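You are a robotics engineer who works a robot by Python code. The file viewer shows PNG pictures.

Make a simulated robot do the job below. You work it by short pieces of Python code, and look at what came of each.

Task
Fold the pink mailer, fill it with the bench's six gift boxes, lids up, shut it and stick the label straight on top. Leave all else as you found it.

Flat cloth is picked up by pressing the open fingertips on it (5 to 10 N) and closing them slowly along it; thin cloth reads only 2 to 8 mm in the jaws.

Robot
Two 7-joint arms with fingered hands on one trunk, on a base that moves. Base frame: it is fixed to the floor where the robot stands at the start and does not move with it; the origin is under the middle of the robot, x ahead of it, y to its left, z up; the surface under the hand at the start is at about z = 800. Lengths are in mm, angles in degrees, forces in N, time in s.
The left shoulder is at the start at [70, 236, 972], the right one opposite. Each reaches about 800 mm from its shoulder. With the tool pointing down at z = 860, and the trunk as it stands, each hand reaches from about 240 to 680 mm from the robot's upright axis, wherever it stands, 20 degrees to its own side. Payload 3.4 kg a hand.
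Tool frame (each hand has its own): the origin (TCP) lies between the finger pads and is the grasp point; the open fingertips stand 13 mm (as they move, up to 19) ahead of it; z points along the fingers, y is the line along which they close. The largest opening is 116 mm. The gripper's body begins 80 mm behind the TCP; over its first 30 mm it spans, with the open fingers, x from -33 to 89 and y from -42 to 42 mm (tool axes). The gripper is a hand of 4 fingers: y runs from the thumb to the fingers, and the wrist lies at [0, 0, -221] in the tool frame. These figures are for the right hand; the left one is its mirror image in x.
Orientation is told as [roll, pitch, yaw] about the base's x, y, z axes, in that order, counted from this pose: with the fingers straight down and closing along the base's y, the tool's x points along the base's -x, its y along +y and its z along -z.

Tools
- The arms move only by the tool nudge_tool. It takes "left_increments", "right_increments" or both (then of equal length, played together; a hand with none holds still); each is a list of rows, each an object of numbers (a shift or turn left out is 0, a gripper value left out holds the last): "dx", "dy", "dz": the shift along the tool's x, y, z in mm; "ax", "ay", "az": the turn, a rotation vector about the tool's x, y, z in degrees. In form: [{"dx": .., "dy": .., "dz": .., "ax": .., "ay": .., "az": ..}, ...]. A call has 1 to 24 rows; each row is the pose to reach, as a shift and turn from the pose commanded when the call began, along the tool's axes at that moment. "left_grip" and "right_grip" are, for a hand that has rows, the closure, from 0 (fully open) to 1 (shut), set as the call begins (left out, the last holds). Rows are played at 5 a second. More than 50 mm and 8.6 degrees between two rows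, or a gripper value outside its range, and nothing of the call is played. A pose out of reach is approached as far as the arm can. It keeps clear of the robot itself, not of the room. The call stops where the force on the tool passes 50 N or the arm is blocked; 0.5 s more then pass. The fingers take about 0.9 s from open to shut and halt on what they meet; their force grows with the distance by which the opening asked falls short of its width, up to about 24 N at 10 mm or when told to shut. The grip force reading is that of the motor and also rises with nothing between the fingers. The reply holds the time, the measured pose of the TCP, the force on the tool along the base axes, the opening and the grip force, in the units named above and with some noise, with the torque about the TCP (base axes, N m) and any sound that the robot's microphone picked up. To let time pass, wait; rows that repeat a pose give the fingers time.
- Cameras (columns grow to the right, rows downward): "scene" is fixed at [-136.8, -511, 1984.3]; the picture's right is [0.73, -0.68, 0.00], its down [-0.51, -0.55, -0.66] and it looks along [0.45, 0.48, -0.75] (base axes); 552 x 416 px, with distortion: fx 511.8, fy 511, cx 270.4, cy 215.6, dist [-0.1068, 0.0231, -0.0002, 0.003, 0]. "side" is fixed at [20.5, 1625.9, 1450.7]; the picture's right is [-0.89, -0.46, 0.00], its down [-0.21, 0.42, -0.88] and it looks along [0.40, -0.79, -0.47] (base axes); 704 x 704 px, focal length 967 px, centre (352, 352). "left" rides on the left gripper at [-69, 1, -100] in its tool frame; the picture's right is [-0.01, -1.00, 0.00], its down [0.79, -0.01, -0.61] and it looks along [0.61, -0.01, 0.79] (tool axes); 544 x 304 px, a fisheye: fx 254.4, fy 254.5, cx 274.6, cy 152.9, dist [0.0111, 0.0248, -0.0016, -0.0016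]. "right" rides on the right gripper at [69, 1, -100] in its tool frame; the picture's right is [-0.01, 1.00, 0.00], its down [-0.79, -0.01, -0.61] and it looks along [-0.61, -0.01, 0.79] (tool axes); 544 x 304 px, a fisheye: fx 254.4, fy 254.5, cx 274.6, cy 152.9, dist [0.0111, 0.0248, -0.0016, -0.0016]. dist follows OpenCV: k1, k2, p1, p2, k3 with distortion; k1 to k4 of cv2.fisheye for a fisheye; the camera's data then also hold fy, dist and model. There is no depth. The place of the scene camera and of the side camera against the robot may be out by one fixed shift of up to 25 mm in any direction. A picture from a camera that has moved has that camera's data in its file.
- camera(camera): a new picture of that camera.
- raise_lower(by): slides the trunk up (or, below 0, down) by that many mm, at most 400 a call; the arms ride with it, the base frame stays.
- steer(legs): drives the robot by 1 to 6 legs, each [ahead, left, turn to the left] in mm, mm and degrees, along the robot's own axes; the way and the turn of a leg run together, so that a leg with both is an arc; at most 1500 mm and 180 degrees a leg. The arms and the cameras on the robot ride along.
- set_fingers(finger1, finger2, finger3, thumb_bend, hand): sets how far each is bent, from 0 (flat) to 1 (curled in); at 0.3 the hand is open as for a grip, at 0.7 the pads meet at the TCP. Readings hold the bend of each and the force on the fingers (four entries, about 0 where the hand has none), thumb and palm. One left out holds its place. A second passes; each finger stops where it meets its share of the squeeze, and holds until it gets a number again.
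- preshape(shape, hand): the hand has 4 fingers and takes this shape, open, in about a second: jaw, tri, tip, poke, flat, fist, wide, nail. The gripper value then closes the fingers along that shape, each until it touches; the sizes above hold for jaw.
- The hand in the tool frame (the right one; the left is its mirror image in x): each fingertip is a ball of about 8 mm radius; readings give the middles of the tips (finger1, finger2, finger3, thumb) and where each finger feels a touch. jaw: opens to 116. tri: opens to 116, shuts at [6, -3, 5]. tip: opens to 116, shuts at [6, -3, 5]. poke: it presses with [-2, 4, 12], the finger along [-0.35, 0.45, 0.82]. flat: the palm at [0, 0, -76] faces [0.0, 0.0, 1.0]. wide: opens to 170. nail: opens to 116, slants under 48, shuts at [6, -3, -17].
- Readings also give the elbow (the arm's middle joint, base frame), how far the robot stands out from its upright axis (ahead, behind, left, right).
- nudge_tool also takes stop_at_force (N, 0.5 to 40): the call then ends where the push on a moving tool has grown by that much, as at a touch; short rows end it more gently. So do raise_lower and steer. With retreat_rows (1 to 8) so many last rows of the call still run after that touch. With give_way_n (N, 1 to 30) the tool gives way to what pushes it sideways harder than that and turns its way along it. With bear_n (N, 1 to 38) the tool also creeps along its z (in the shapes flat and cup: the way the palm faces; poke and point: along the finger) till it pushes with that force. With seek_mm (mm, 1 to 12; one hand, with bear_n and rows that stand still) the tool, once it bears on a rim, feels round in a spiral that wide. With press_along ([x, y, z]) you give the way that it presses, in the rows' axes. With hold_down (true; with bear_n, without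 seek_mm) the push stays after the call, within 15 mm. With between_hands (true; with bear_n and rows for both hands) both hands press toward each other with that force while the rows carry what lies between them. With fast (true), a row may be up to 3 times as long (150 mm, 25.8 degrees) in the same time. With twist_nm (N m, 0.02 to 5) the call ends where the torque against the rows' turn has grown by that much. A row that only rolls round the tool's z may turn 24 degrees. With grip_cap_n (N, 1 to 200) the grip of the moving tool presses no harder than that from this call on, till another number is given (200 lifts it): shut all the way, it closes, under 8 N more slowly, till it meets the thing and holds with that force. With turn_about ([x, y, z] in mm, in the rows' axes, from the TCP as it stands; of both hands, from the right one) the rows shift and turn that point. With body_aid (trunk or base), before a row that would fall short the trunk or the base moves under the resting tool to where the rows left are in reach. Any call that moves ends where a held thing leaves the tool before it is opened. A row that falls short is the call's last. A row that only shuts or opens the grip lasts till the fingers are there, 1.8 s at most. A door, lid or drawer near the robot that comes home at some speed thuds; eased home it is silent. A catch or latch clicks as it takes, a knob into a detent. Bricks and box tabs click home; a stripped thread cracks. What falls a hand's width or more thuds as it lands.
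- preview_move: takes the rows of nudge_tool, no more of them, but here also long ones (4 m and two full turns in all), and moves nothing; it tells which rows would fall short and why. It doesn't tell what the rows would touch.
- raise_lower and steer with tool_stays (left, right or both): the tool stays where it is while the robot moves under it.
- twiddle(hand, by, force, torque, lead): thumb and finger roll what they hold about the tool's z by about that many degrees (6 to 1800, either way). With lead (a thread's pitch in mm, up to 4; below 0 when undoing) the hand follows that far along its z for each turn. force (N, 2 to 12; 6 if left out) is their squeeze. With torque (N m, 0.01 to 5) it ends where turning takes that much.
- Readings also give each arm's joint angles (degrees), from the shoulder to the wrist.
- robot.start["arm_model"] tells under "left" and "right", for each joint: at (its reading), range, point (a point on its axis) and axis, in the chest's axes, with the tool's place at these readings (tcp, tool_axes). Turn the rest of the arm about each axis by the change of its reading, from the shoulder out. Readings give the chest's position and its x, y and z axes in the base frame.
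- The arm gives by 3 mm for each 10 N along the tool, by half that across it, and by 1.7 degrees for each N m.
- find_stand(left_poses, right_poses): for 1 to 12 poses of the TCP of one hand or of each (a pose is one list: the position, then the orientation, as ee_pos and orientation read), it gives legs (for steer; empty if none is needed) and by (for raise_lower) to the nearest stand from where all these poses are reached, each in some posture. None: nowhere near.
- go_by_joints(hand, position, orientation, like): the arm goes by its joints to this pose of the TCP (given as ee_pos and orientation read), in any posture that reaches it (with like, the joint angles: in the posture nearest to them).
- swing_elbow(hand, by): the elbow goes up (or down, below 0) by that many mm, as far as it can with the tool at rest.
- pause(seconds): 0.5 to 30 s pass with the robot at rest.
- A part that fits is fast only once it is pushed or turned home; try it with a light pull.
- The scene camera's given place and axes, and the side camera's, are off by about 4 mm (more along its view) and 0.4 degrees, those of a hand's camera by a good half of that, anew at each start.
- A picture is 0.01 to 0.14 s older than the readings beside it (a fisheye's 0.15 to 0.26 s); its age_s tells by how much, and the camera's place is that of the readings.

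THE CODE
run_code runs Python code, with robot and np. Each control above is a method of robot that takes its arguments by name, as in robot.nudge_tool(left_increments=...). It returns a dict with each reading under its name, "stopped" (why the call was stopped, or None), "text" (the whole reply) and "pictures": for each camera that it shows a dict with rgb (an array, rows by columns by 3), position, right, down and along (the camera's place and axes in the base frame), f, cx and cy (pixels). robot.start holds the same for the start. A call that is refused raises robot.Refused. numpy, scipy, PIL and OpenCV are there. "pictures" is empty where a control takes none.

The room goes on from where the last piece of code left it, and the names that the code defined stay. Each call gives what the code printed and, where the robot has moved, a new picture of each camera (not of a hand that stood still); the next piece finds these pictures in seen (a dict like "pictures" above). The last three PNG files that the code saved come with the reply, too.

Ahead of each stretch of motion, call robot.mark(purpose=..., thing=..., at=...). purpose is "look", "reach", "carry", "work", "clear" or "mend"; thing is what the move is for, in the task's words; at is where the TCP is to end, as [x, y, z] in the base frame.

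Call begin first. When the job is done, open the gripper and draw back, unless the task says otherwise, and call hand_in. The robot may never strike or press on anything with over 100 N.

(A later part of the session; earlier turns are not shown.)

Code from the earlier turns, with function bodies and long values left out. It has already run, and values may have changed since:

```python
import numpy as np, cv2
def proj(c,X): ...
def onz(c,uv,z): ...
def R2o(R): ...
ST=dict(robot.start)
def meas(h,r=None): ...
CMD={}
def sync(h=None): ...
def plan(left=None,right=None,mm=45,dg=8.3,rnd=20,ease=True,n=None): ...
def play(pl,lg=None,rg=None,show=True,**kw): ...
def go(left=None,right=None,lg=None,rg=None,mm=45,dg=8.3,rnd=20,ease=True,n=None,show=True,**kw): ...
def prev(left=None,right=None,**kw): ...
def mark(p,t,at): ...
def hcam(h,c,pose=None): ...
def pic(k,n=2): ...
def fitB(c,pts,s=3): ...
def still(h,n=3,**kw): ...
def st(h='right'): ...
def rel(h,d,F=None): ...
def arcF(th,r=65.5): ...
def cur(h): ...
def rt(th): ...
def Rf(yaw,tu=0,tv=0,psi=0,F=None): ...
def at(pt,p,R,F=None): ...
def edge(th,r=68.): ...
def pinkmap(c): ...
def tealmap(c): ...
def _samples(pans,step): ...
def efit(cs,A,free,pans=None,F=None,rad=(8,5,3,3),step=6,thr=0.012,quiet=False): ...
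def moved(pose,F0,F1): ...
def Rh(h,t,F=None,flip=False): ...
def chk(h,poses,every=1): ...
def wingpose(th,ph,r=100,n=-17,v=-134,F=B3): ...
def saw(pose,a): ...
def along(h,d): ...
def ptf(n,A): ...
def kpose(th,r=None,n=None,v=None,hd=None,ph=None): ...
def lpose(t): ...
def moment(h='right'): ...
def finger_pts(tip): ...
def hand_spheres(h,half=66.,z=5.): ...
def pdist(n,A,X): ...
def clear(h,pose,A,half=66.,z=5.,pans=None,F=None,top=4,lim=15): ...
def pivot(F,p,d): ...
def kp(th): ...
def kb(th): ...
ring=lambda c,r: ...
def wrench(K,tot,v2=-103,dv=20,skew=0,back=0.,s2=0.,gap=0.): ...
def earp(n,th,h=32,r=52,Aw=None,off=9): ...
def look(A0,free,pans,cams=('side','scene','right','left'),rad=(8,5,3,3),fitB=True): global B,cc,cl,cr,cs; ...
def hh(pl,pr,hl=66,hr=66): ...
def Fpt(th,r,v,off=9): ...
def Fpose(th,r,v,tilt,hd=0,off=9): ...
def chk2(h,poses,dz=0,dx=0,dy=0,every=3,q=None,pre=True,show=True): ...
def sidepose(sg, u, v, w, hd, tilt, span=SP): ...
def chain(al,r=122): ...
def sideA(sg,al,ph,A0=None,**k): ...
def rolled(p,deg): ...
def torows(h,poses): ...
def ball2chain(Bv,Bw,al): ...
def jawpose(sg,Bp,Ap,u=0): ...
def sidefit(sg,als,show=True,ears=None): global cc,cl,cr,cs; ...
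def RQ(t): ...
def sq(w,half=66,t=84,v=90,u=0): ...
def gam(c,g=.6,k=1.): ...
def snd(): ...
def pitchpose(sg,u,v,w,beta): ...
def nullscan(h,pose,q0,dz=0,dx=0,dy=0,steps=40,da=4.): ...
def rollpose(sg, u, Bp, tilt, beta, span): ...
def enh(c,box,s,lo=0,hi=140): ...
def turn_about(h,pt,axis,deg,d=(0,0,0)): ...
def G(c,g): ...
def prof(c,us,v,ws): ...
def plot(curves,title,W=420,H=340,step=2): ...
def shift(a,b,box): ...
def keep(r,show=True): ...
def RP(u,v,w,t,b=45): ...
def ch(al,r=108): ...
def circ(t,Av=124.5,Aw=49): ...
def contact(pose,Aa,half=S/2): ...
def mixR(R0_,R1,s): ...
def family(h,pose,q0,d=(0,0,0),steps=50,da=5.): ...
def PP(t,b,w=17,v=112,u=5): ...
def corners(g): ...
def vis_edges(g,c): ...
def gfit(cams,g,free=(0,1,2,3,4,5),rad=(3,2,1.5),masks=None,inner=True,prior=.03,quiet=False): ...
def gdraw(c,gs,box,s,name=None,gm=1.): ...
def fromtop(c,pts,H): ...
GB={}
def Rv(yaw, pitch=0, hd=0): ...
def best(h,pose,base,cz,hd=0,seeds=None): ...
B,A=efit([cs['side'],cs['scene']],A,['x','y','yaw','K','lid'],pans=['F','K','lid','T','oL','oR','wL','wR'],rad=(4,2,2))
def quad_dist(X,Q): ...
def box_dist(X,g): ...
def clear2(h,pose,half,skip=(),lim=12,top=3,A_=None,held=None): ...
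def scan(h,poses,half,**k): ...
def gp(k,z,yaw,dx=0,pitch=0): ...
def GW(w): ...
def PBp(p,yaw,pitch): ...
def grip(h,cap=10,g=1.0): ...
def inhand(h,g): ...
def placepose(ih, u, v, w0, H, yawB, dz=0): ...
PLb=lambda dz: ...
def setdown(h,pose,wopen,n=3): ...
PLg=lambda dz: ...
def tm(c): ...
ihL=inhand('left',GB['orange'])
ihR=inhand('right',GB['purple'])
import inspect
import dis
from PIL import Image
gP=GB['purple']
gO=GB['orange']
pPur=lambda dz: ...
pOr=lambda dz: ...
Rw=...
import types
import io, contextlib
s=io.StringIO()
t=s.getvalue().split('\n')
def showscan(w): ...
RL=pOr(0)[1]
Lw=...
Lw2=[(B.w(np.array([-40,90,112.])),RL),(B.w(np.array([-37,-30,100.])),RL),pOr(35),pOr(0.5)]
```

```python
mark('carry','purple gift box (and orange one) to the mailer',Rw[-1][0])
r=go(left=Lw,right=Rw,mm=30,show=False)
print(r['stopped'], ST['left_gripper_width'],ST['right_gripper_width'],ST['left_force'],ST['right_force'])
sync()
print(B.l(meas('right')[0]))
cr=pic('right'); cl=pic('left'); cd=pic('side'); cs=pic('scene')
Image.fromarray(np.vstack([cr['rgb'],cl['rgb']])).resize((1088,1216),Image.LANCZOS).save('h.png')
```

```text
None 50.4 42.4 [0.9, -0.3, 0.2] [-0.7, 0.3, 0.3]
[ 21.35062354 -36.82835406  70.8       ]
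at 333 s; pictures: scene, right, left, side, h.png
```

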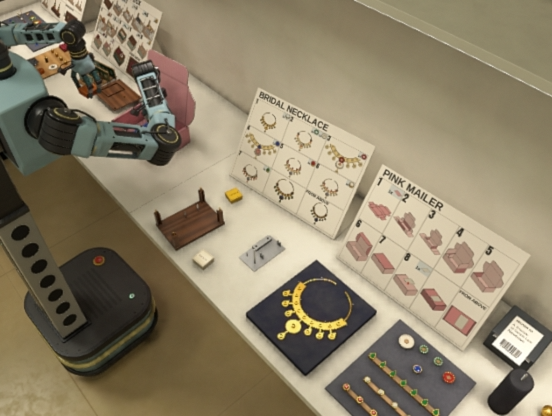

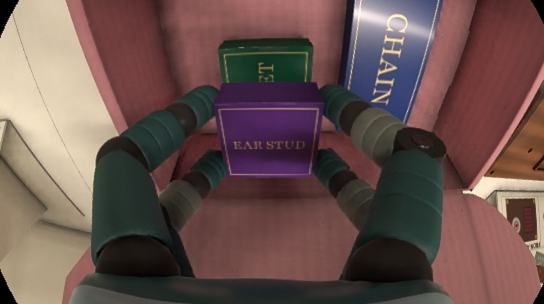

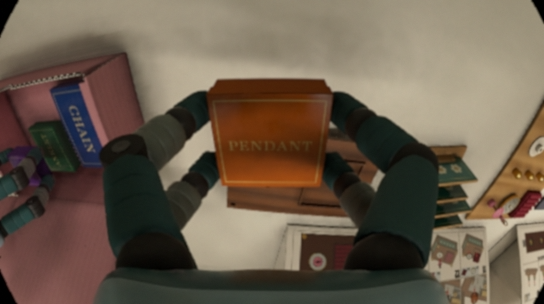

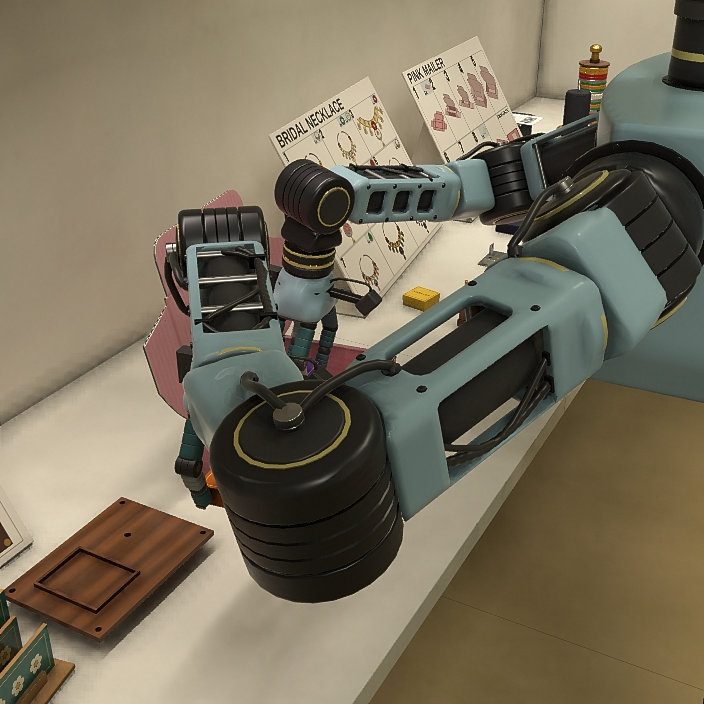

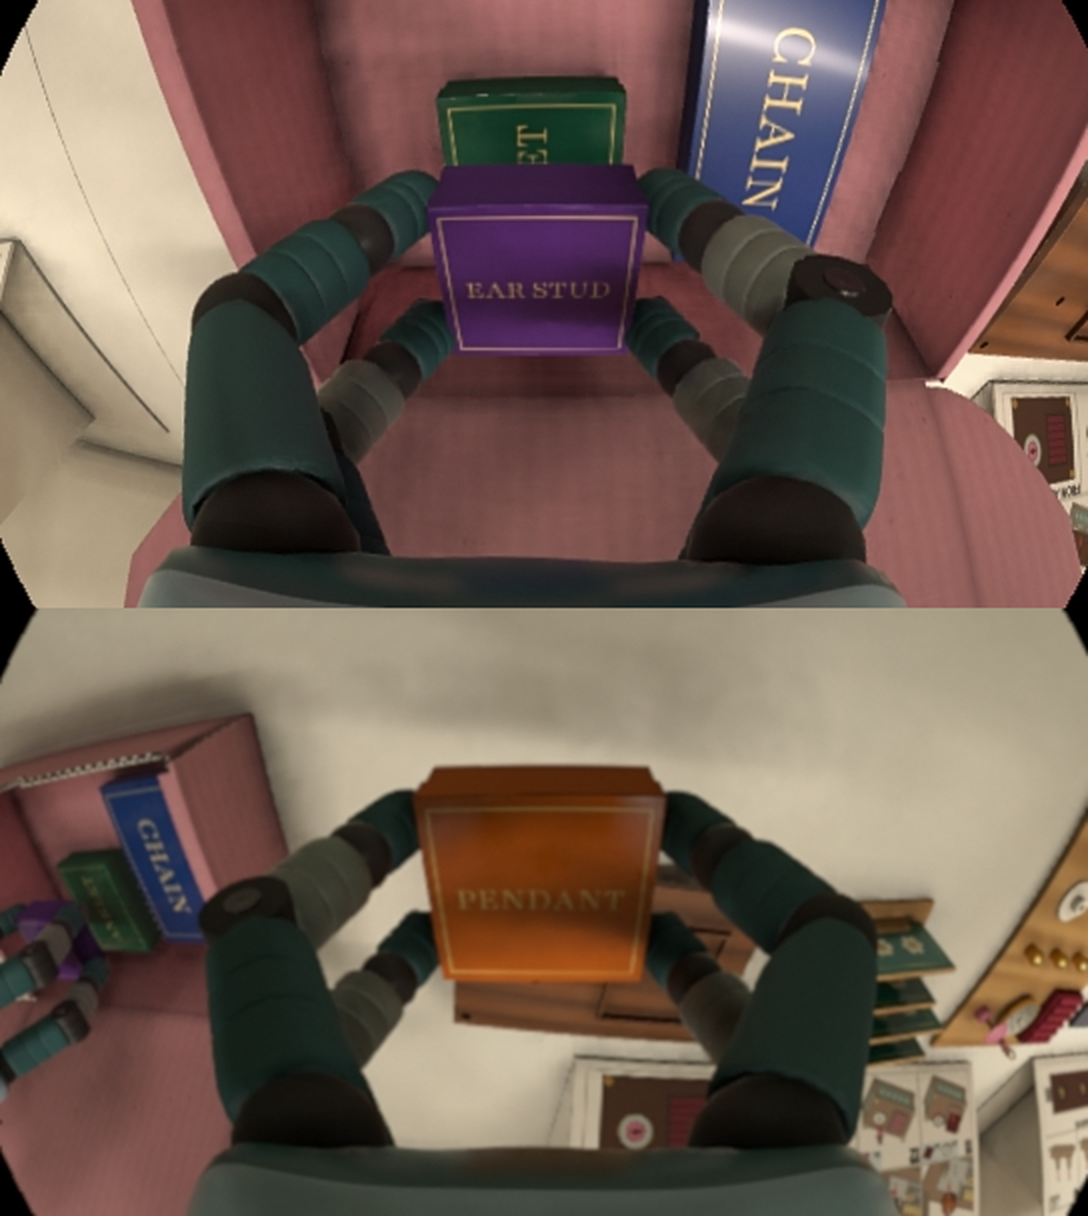

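```python
def heldg(h,ih,g):
    P,R=meas(h); c=P+R@ih[0]; Rb=R@ih[1]
    return c,Rb
for h,ih,k,c in (('right',ihR,'purple',cr),('left',ihL,'orange',cl)):
    P,R=meas(h); cc=P+R@ih[0]
    print(k,B.l(cc))
    g=GB[k].copy()
    yaw=B.yaw+(-90 if k=='purple' else 0)
    g0=np.array([cc[0],cc[1],yaw,g[3],g[4],g[5],cc[2]-g[5]/2])
    gdraw(c,[g0,GB['green'],GB['blue']],(130,0,420,260),4,name=f'g_{h}.png')
```

```text
purple [ 25.46732081 -36.15506167  61.19751926]
orange [-49.414979   260.89416182 118.57391202]
at 333 s; pictures: g_right.png, g_left.png
```

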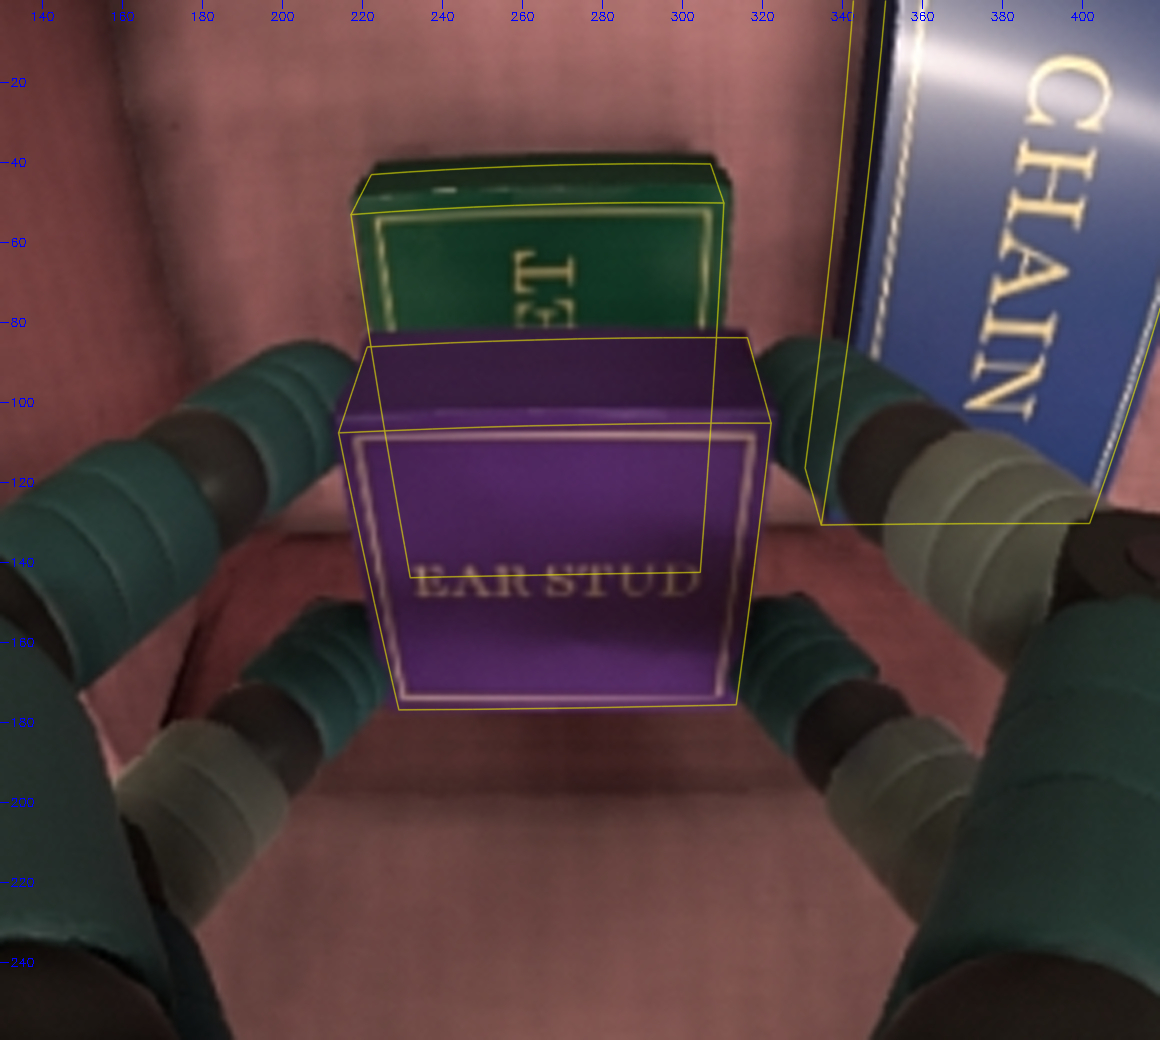

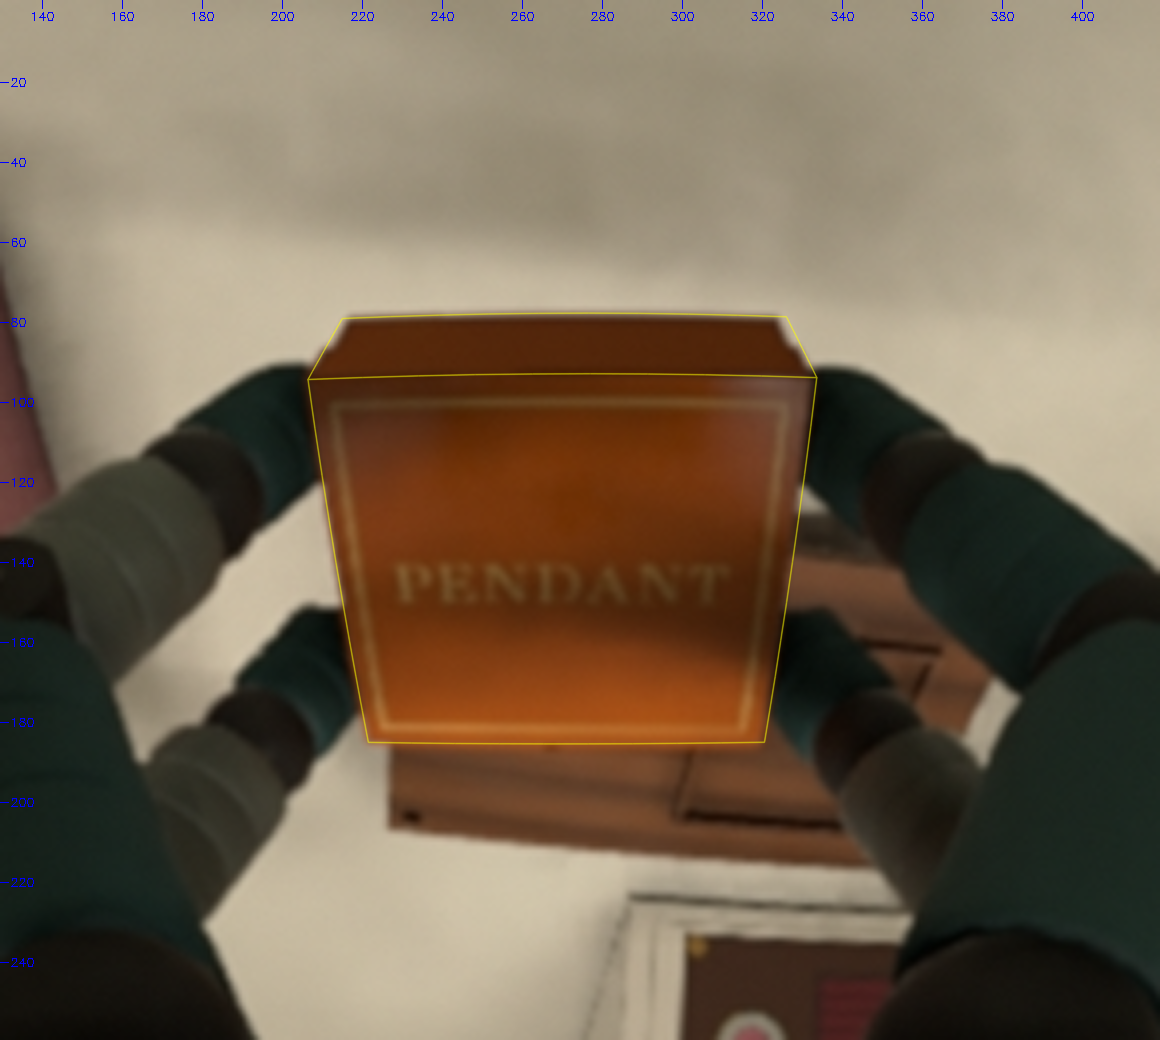

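```python
pp=placepose(ihR,29,-39,20.2,gP[5],-90,0.7)
mark('carry','purple gift box into the mailer, on the green one',pp[0])
setdown('right',pp,47+8)
GB['purple']=np.r_[B.w(np.array([29,-39,0.]))[:2],B.yaw-90,gP[3:6],820.2]
Rr=CMD['right'][1]
Rw=[(CMD['right'][0]+[0,0,40],Rr),(B.w(np.array([12,-60,104.])),Rr),PBp([-15,-170,108],-6,3),(np.array([535,450,900.]),Rv(-8)),gp('yellow',862,-11.4)]
showscan(scan('right',Rw+[gp('yellow',815,-11.4)],29,skip=('purple','yellow')))
chk2('right',Rw,every=1)
cr=pic('right'); Image.fromarray(cr['rgb']).resize((1088,608),Image.LANCZOS).save('h.png')
```

```text
down [ 26.  -41.7  40.9] F [0.8, -0.6, -0.1] None
  open 55.3 [0.0, 0.0, 0.1, 0.1, 0.1, 0.0] [-0.9, 0.4, -0.6]
{}
0 [ 74  24 -86  95  69 -86 -23] err 0.0 marg 29 elbow [-148. -308.  315.] wrist [ -1. -42. 301.]
1 [ 78  29 -88 102  73 -86 -21] err 0.0 marg 29 elbow [-154. -331.  335.] wrist [-15. -60. 324.]
2 [ 79  49 -88 112  78 -86 -27] err 0.0 marg 29 elbow [-214. -408.  348.] wrist [ -26. -169.  329.]
3 [ 77  70 -86 106  83 -83 -44] err 0.0 marg 32 elbow [-297. -459.  359.] wrist [ -24. -328.  321.]
4 [ 71  73 -85  93  84 -77 -57] err 0.0 marg 38 elbow [-314. -464.  353.] wrist [ -22. -414.  283.]
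at 335 s; pictures: scene, right, side, h.png
```

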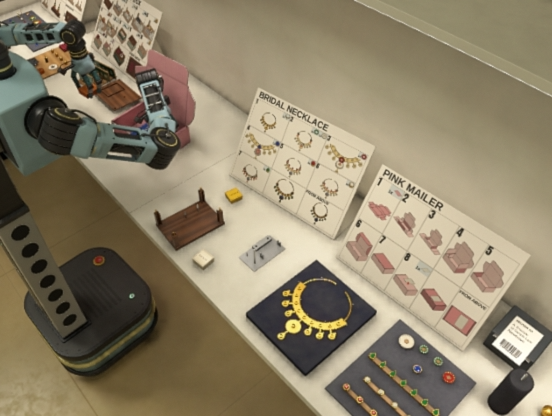

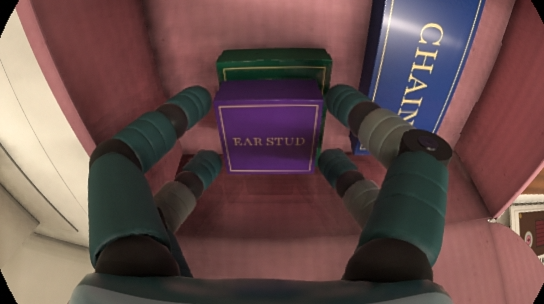

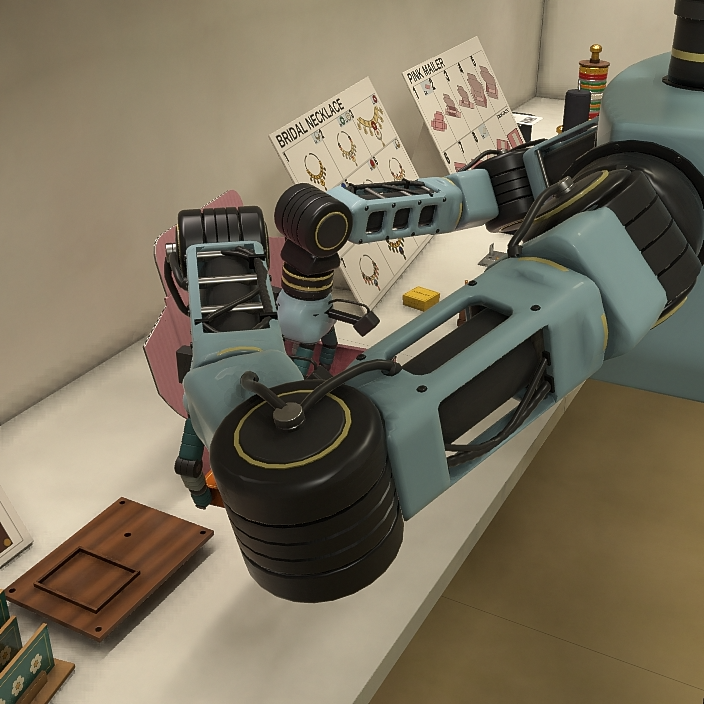

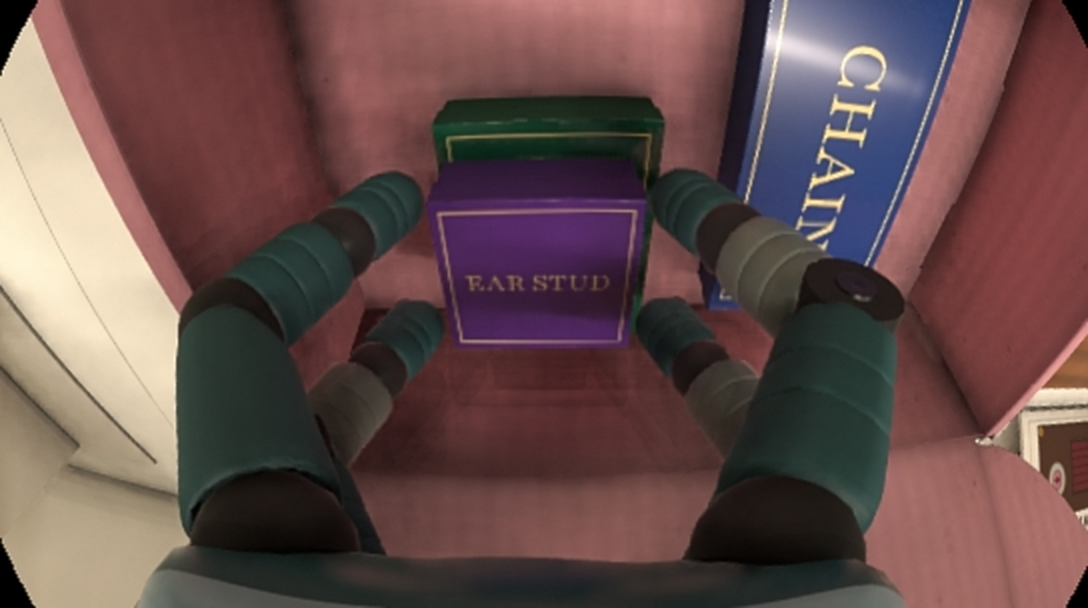

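```python
Lw2=[(B.w(np.array([-40,90,112.])),RL),(B.w(np.array([-37,-28,102.])),RL),pOr(42)]
mark('carry','orange gift box to the mailer (right hand reaches for the yellow one)',Lw2[-1][0])
r=go(left=Lw2,right=Rw,mm=30,show=False)
print(r['stopped'], ST['left_gripper_width'],ST['right_gripper_width'],ST['left_force'],ST['right_force'])
sync()
print(B.l(meas('left')[0]),meas('right')[0])
cr=pic('right'); cl=pic('left'); cd=pic('side'); cs=pic('scene')
Image.fromarray(np.vstack([cr['rgb'],cl['rgb']])).resize((1088,1216),Image.LANCZOS).save('h.png')
gy=gfit([cr],GB['yellow'].copy(),free=(0,1,2,3,4),rad=(6,3,2),masks=[tealmap(cr)],inner=False)
print(gy)
gdraw(cr,[gy],(150,20,400,220),4,name='g.png')
```

```text
None 50.4 55.3 [-0.5, 0.5, 0.7] [-0.6, 0.6, 0.3]
[-36.57796557 -42.14799342  58.2       ] [547.6 362.9 862.3]
gfit [548.1 363.1 -12.   36.5  37.2  16.7] n 45 med 0.1
[548.12489313 363.11989028 -12.02887515  36.49200121  37.1578839
  16.72226736]
at 340 s; pictures: scene, right, left, side, h.png, g.png
```

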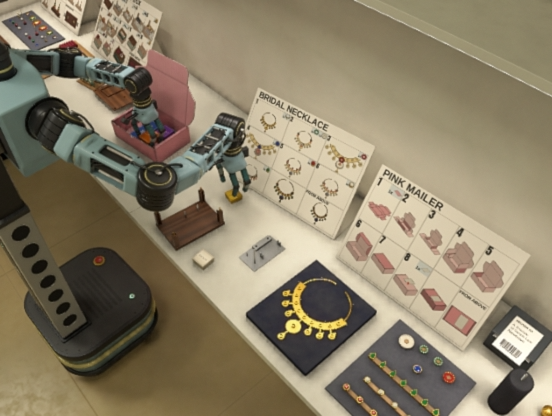

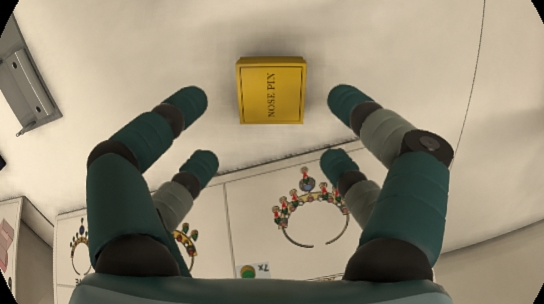

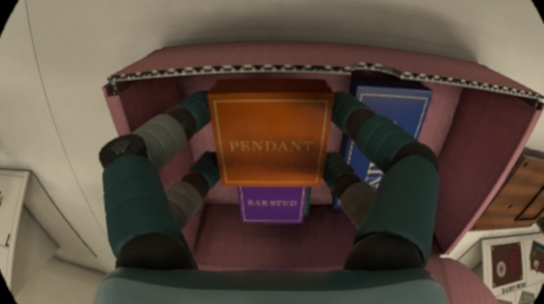

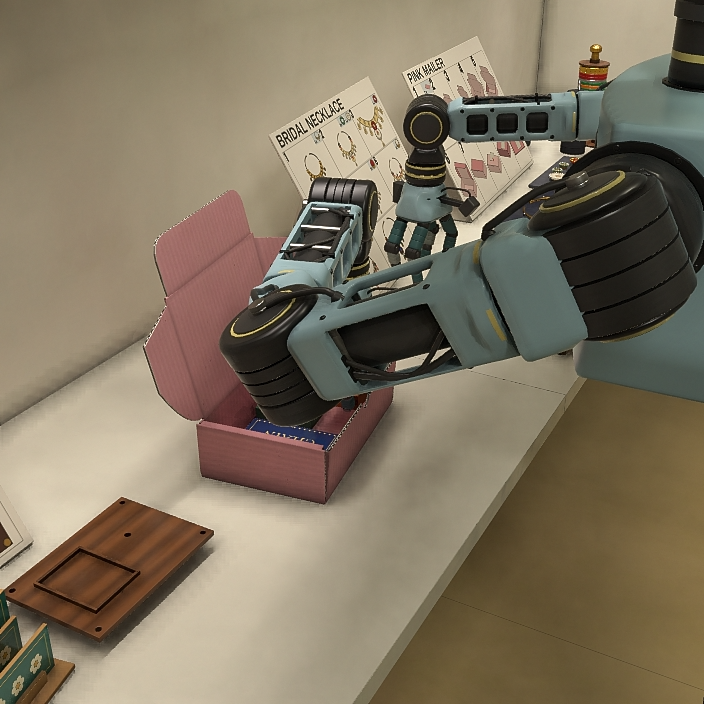

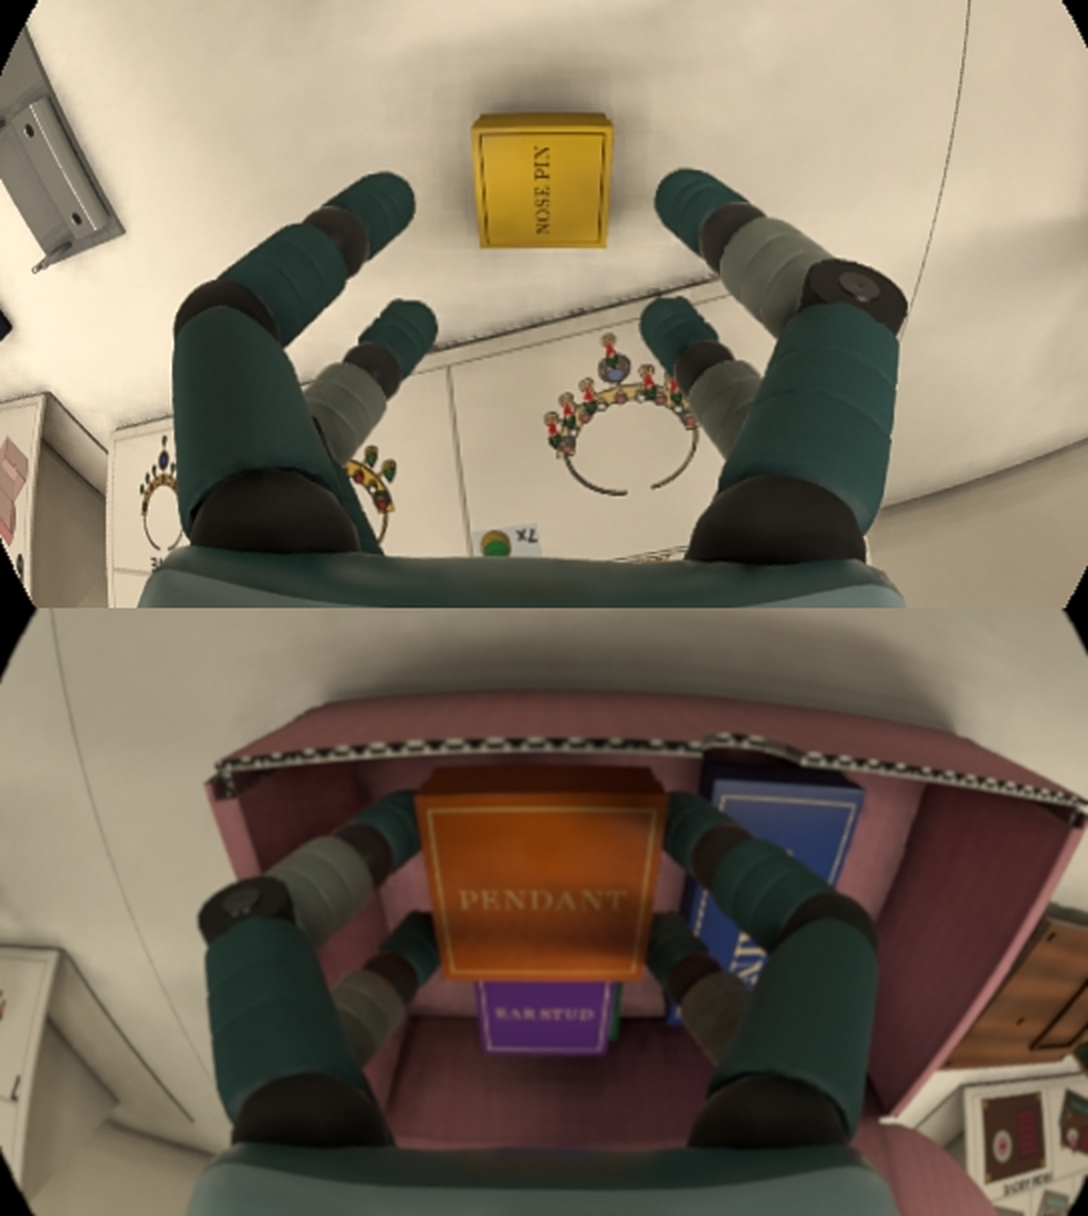

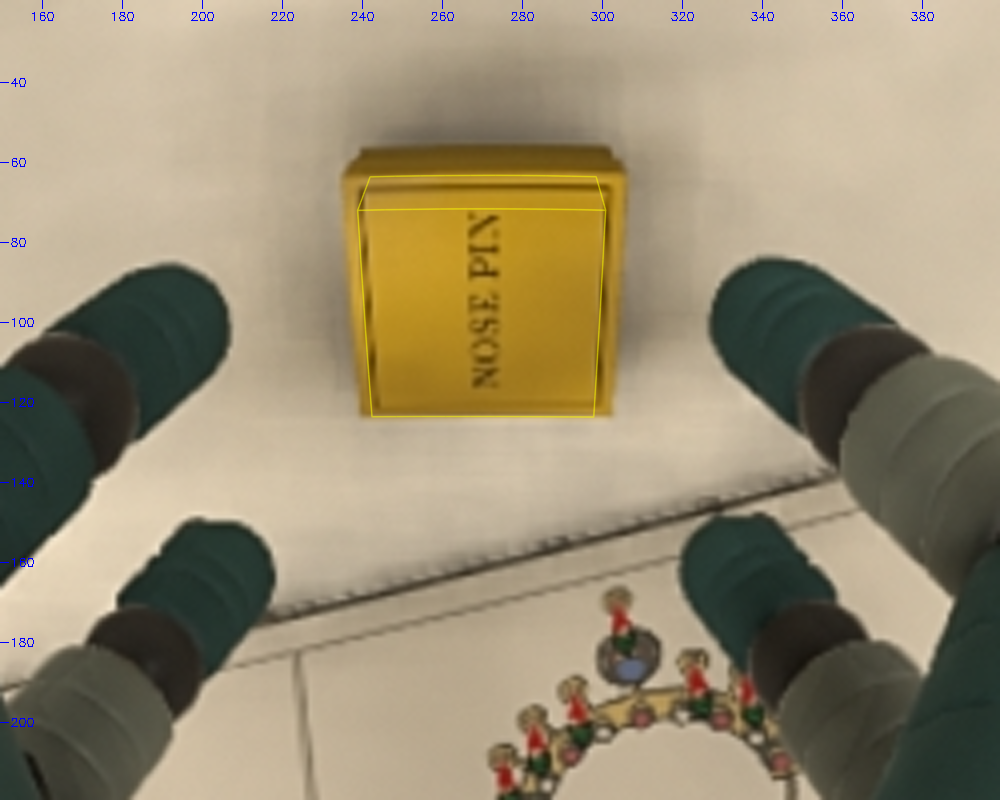

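```python
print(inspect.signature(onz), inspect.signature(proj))
for H in (816,818,820):
    pts=np.array([onz(cr,p,H) for p in [(235.3,62),(306,62),(302.7,123),(239.3,123.3)]]) if len(inspect.signature(onz).parameters)==3 else np.array([onz(cr,p[0],p[1],H) for p in [(235.3,62),(306,62),(302.7,123),(239.3,123.3)]])
    c=pts.mean(0); e=pts[1]-pts[0]; f=pts[2]-pts[3]
    print(H,c.round(1),np.linalg.norm(e).round(1),np.linalg.norm(f).round(1),np.linalg.norm(pts[3]-pts[0]).round(1),np.degrees(np.arctan2((e+f)[1],(e+f)[0]))-90)
pb=np.array([onz(cr,p,800) for p in [(239.3,56.5),(302.5,56.3)]]); print(pb, np.linalg.norm(pb[1]-pb[0]))
```

```text
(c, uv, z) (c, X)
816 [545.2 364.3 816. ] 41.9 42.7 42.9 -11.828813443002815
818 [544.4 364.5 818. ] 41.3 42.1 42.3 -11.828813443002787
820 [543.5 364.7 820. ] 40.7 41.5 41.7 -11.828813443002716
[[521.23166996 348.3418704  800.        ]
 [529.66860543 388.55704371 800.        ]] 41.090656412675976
at 340 s; pictures: none, as the robot has not moved
```

```python
GB['yellow']=np.array([544.7,364.4,-11.8,42.3,42,17.2])
po=placepose(ihL,-35.5,-40.5,2.5,gO[5],0,0.7)
mark('carry','orange gift box onto the mailer floor (right hand reaches the yellow one)',po[0])
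r=go(left=[po],right=[gp('yellow',815.5,-11.8)],n=4,show=False)
print(r['stopped'],B.l(meas('left')[0]),B.l(po[0]),ST['left_force'],meas('right')[0],ST['right_force'])
cr=pic('right'); cl=pic('left')
Image.fromarray(np.vstack([cr['rgb'],cl['rgb']])).resize((1088,1216),Image.LANCZOS).save('h.png')
```

```text
None [-35.59377443 -38.94153622  19.2       ] [-35.92914781 -39.95966265  19.2       ] [-0.8, -0.6, 0.3] [543.1 365.1 815. ] [-0.8, -0.2, -1.1]
at 341 s; pictures: scene, right, left, side, h.png
```

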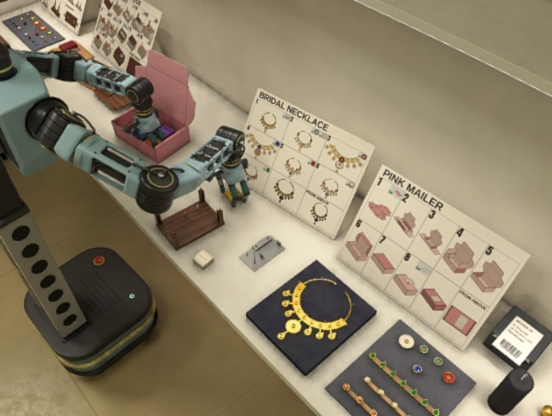

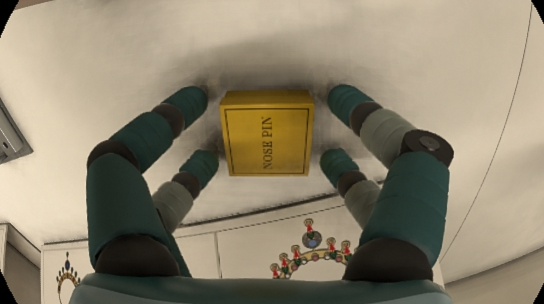

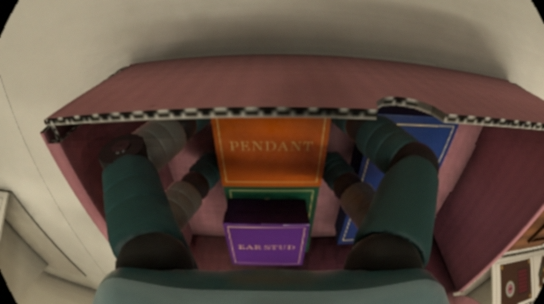

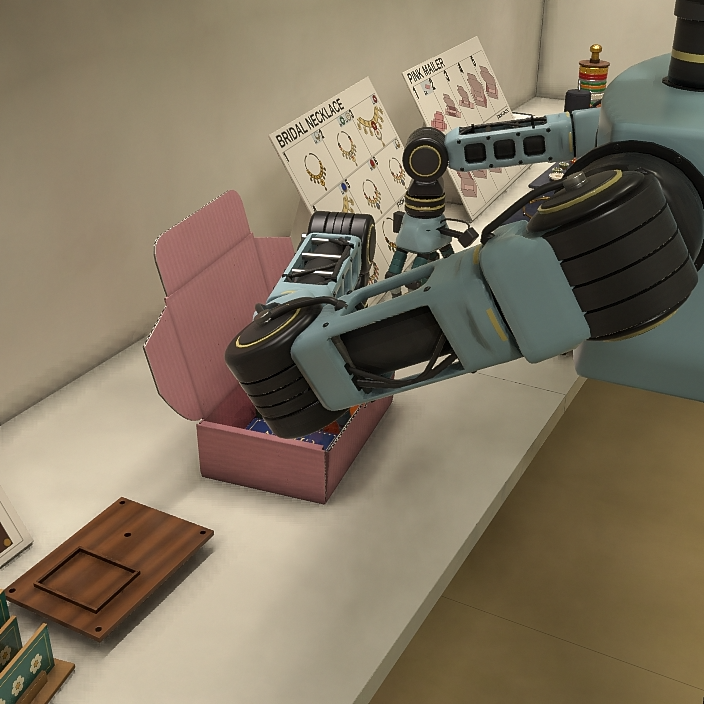

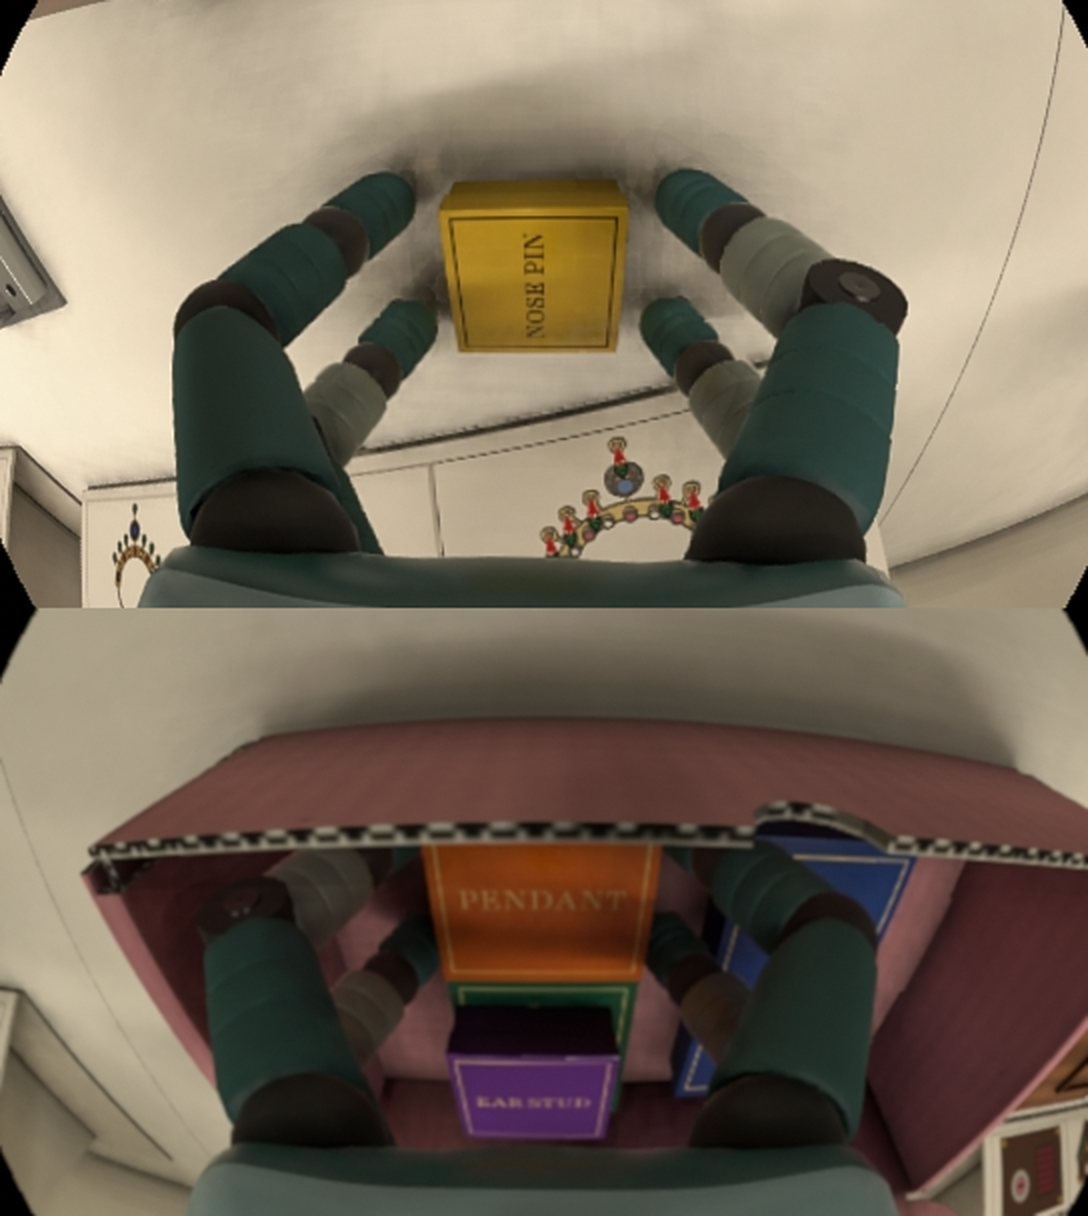

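```python
pts=np.array([onz(cr,p,817.2) for p in [(220.5,104),(314.5,103.5),(308.5,175.5),(229.5,175.5)]]); c=pts.mean(0); print(c,np.linalg.norm(pts[1]-pts[0]),np.linalg.norm(pts[3]-pts[0]))
GB['yellow'][:2]=(c[:2]+GB['yellow'][:2])/2
sync()
tgt=gp('yellow',815.3,-11.8); print(tgt[0],CMD['right'][0])
mark('work','let go of the orange gift box, grip the yellow one',tgt[0])
pl={'left':[CMD['left']]*3,'right':[tgt]*3}
r=play(pl,lg=GW(55+6),rg=1.0,show=False,grip_cap_n=10)
print(r['stopped'],ST['left_gripper_width'],ST['left_finger forces'],ST['right_gripper_width'],ST['right_finger forces'],ST['right_fingertips'])
cr=pic('right'); cl=pic('left')
Image.fromarray(np.vstack([cr['rgb'],cl['rgb']])).resize((1088,1216),Image.LANCZOS).save('h.png')
```

```text
[545.75674891 364.31601937 817.2       ] 40.91579905104588 41.98124163944229
[545.22837445 364.35800969 815.3       ] [543.1 365.1 815. ]
None 60.4 [0.0, 0.0, 0.1, 0.0, 0.0, 0.0] 37.6 [4.3, 4.0, 3.9, 0.0, 4.2, 0.0] [[18.6, 27.3, 5.3], [-19.2, 27.7, 5.2], [-19.2, -27.4, 3.7], [19.3, -26.4, 4.9]]
at 342 s; pictures: scene, right, left, side, h.png
```

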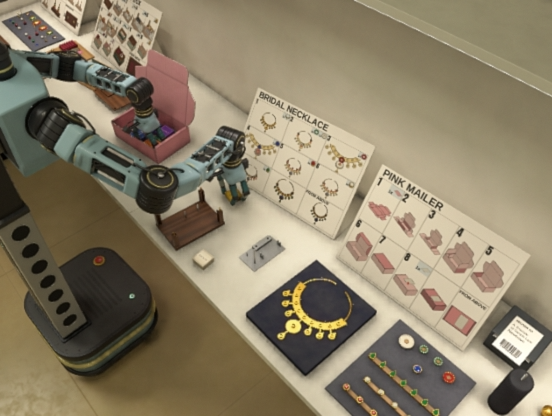

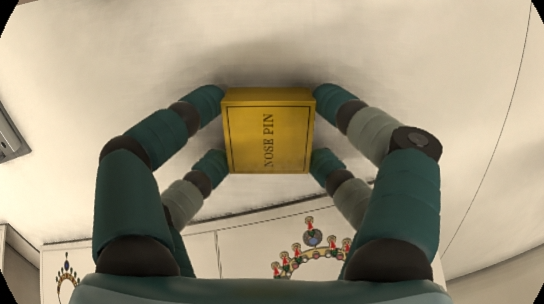

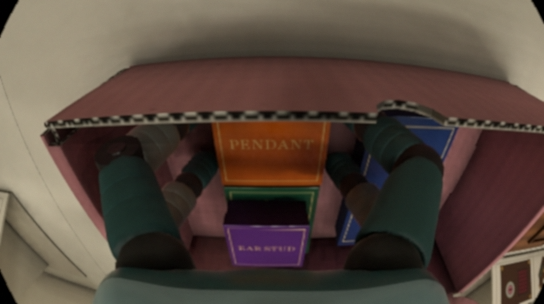

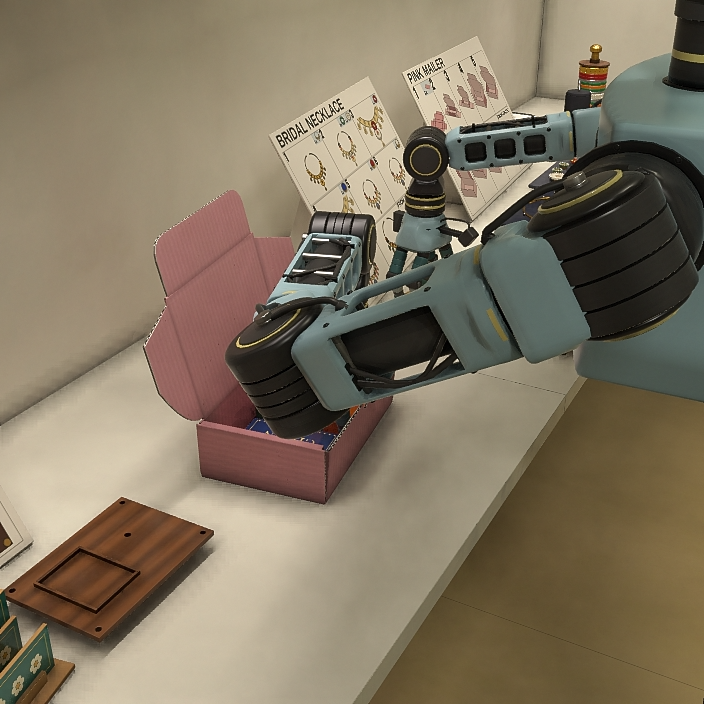

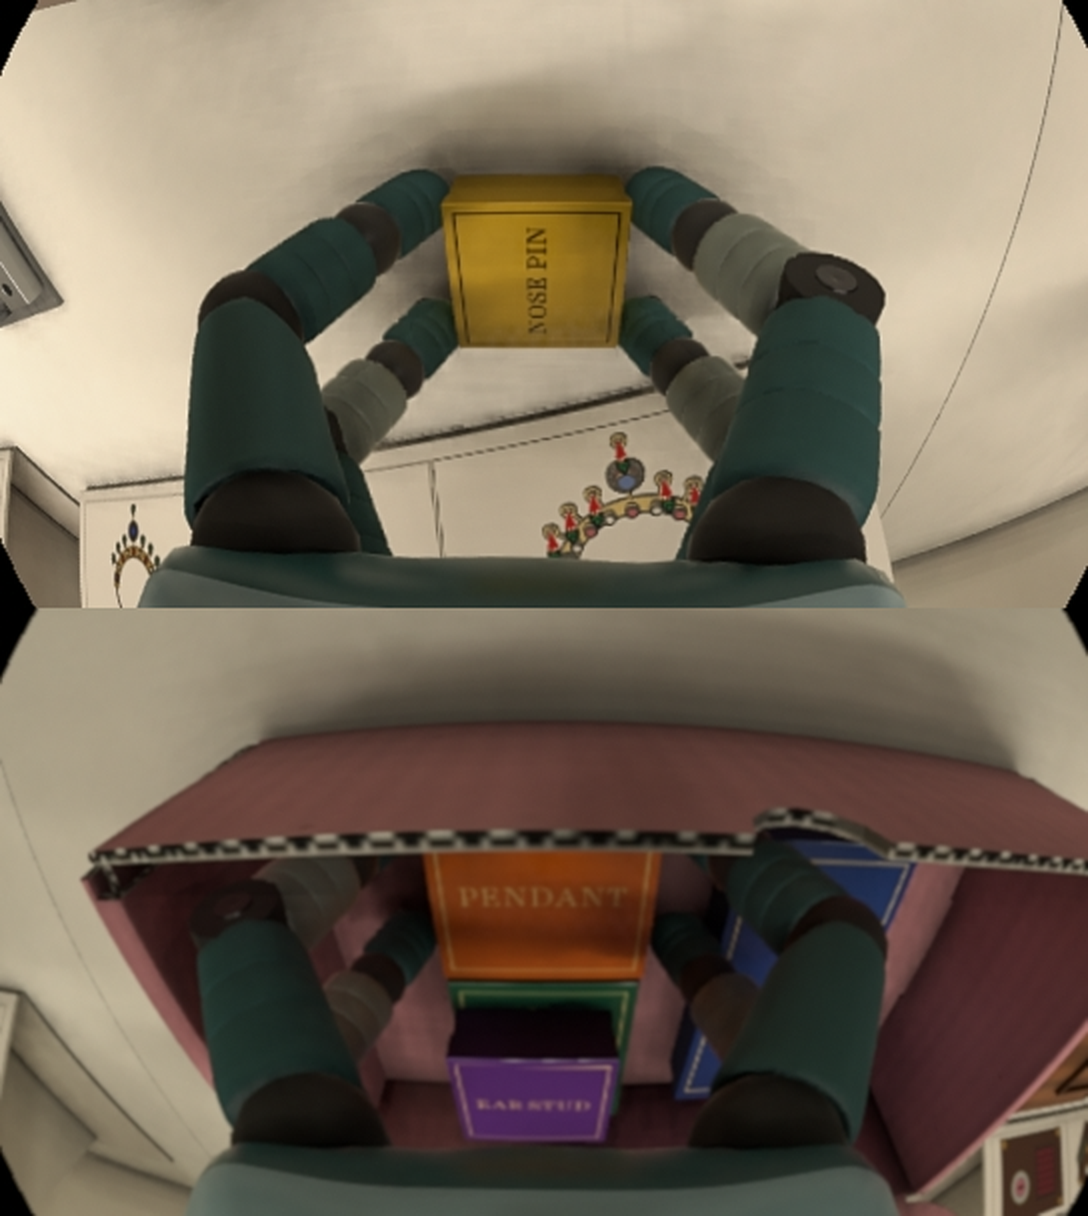

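```python
sync()
GB['orange']=np.r_[B.w(np.array([-35.2,-39.5,0.]))[:2],B.yaw,gO[3:6],802.5]
gY=GB['yellow']; ihY=inhand('right',gY); print(ihY[0])
pY=lambda dz: placepose(ihY,27,37,20.2,gY[5],0,dz)
print(B.l(pY(0)[0]),R2o(pY(0)[1]))
Rr=CMD['right'][1]; R1=pY(0)[1]
Rw=[(CMD['right'][0]+[-3,3,45],Rr),(np.array([530,450,905.]),Rv(-8)),(B.w(np.array([-15,-170,112.])),mixR(Rr,R1,0.8)),(B.w(np.array([5,-60,110.])),R1),(B.w(np.array([22,28,100.])),R1),pY(36)]
Lw=[(CMD['left'][0]+[0,0,60],RL),(B.w(np.array([-38,-25,108.])),RL),(B.w(np.array([-35,120,125.])),RL),(B.w(np.array([-20,290,150.])),RL)]
showscan(scan('right',Rw+[pY(0.7)],21,held=(42,42,17,6.5),skip=('yellow',)))
showscan(scan('left',Lw,30,skip=('orange',)))
pl=plan(left=Lw,right=Rw,mm=32)
for a,b in zip(pl['left'],pl['right']): print(B.l(a[0]).round(),B.l(b[0]).round())
chk2('right',Rw,every=1)
```

```text
[-1.52333344 -0.28135749  8.19599294]
[25.49097595 37.23843971 37.        ] [0.3        0.1        6.75851704]
{'blue': (2.4, 'held', 6), 'lid': (8.6, 'bbox', 6), 'iL': (9.5, 'f1_7', 6)}
{'iR': (8.1, 'f2_7', 0), 'sR': (8.1, 'f2_7', 0), 'F': (9.0, 'f1_4', 0)}
[-36. -39.  33.] [ -26. -412.   34.]
[-36. -39.  57.] [ -28. -403.   63.]
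[-36. -36.  81.] [ -29. -377.   79.]
[-37. -25. 102.] [ -29. -350.   93.]
[-38.  -3. 111.] [ -28. -321.  104.]
[-37.  21. 113.] [ -26. -291.  107.]
[-37.  45. 116.] [ -23. -260.  108.]
[-36.  69. 119.] [ -20. -229.  109.]
[-36.  93. 122.] [ -18. -198.  111.]
[-35. 117. 125.] [ -14. -168.  112.]
[-33. 141. 128.] [  -9. -137.  111.]
[-31. 165. 132.] [  -3. -107.  111.]
[-29. 189. 135.] [  2. -76. 110.]
[-27. 212. 139.] [  8. -46. 108.]
[-25. 236. 142.] [ 14. -16. 105.]
[-23. 260. 146.] [ 19.  14. 101.]
[-21. 279. 148.] [24. 32. 86.]
[-20. 290. 150.] [25. 37. 73.]
0 [ 49  72 -59  96  78 -83 -56] err 0.0 marg 32 elbow [-325. -465.  324.] wrist [ -28. -412.  283.]
1 [ 57  68 -61 108  78 -91 -44] err 0.0 marg 24 elbow [-304. -459.  326.] wrist [ -29. -327.  326.]
2 [ 68  46 -73 109  76 -95 -32] err 0.0 marg 20 elbow [-214. -401.  311.] wrist [ -15. -171.  333.]
3 [ 76  26 -82  97  77 -93 -26] err 0.0 marg 22 elbow [-151. -322.  322.] wrist [  5. -61. 331.]
4 [ 79   8 -88  80  79 -89 -24] err 0.0 marg 26 elbow [-125. -240.  332.] wrist [ 22.  27. 321.]
5 [ 78   5 -91  76  79 -85 -25] err 0.0 marg 28 elbow [-125. -227.  325.] wrist [ 26.  36. 294.]
at 342 s; pictures: none, as the robot has not moved
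```

```python
mark('carry','yellow gift box into the mailer (left hand draws aside)',Rw[-1][0])
r=play(pl,show=False)
print(r['stopped'],ST['right_gripper_width'],ST['right_force'],ST['left_force'])
sync(); print(B.l(meas('right')[0]))
cr=pic('right')
P,R=meas('right'); cc=P+R@ihY[0]
g0=np.array([cc[0],cc[1],B.yaw,gY[3],gY[4],gY[5],cc[2]-gY[5]/2])
gdraw(cr,[g0,GB['green'],GB['blue'],GB['orange'],GB['purple']],(60,0,480,280),3,name='g.png')
```

```text
None 37.8 [-0.3, -0.1, -0.6] [0.7, -0.3, 0.2]
[26.10549077 38.13297756 69.4       ]
at 347 s; pictures: scene, right, left, side, g.png
```

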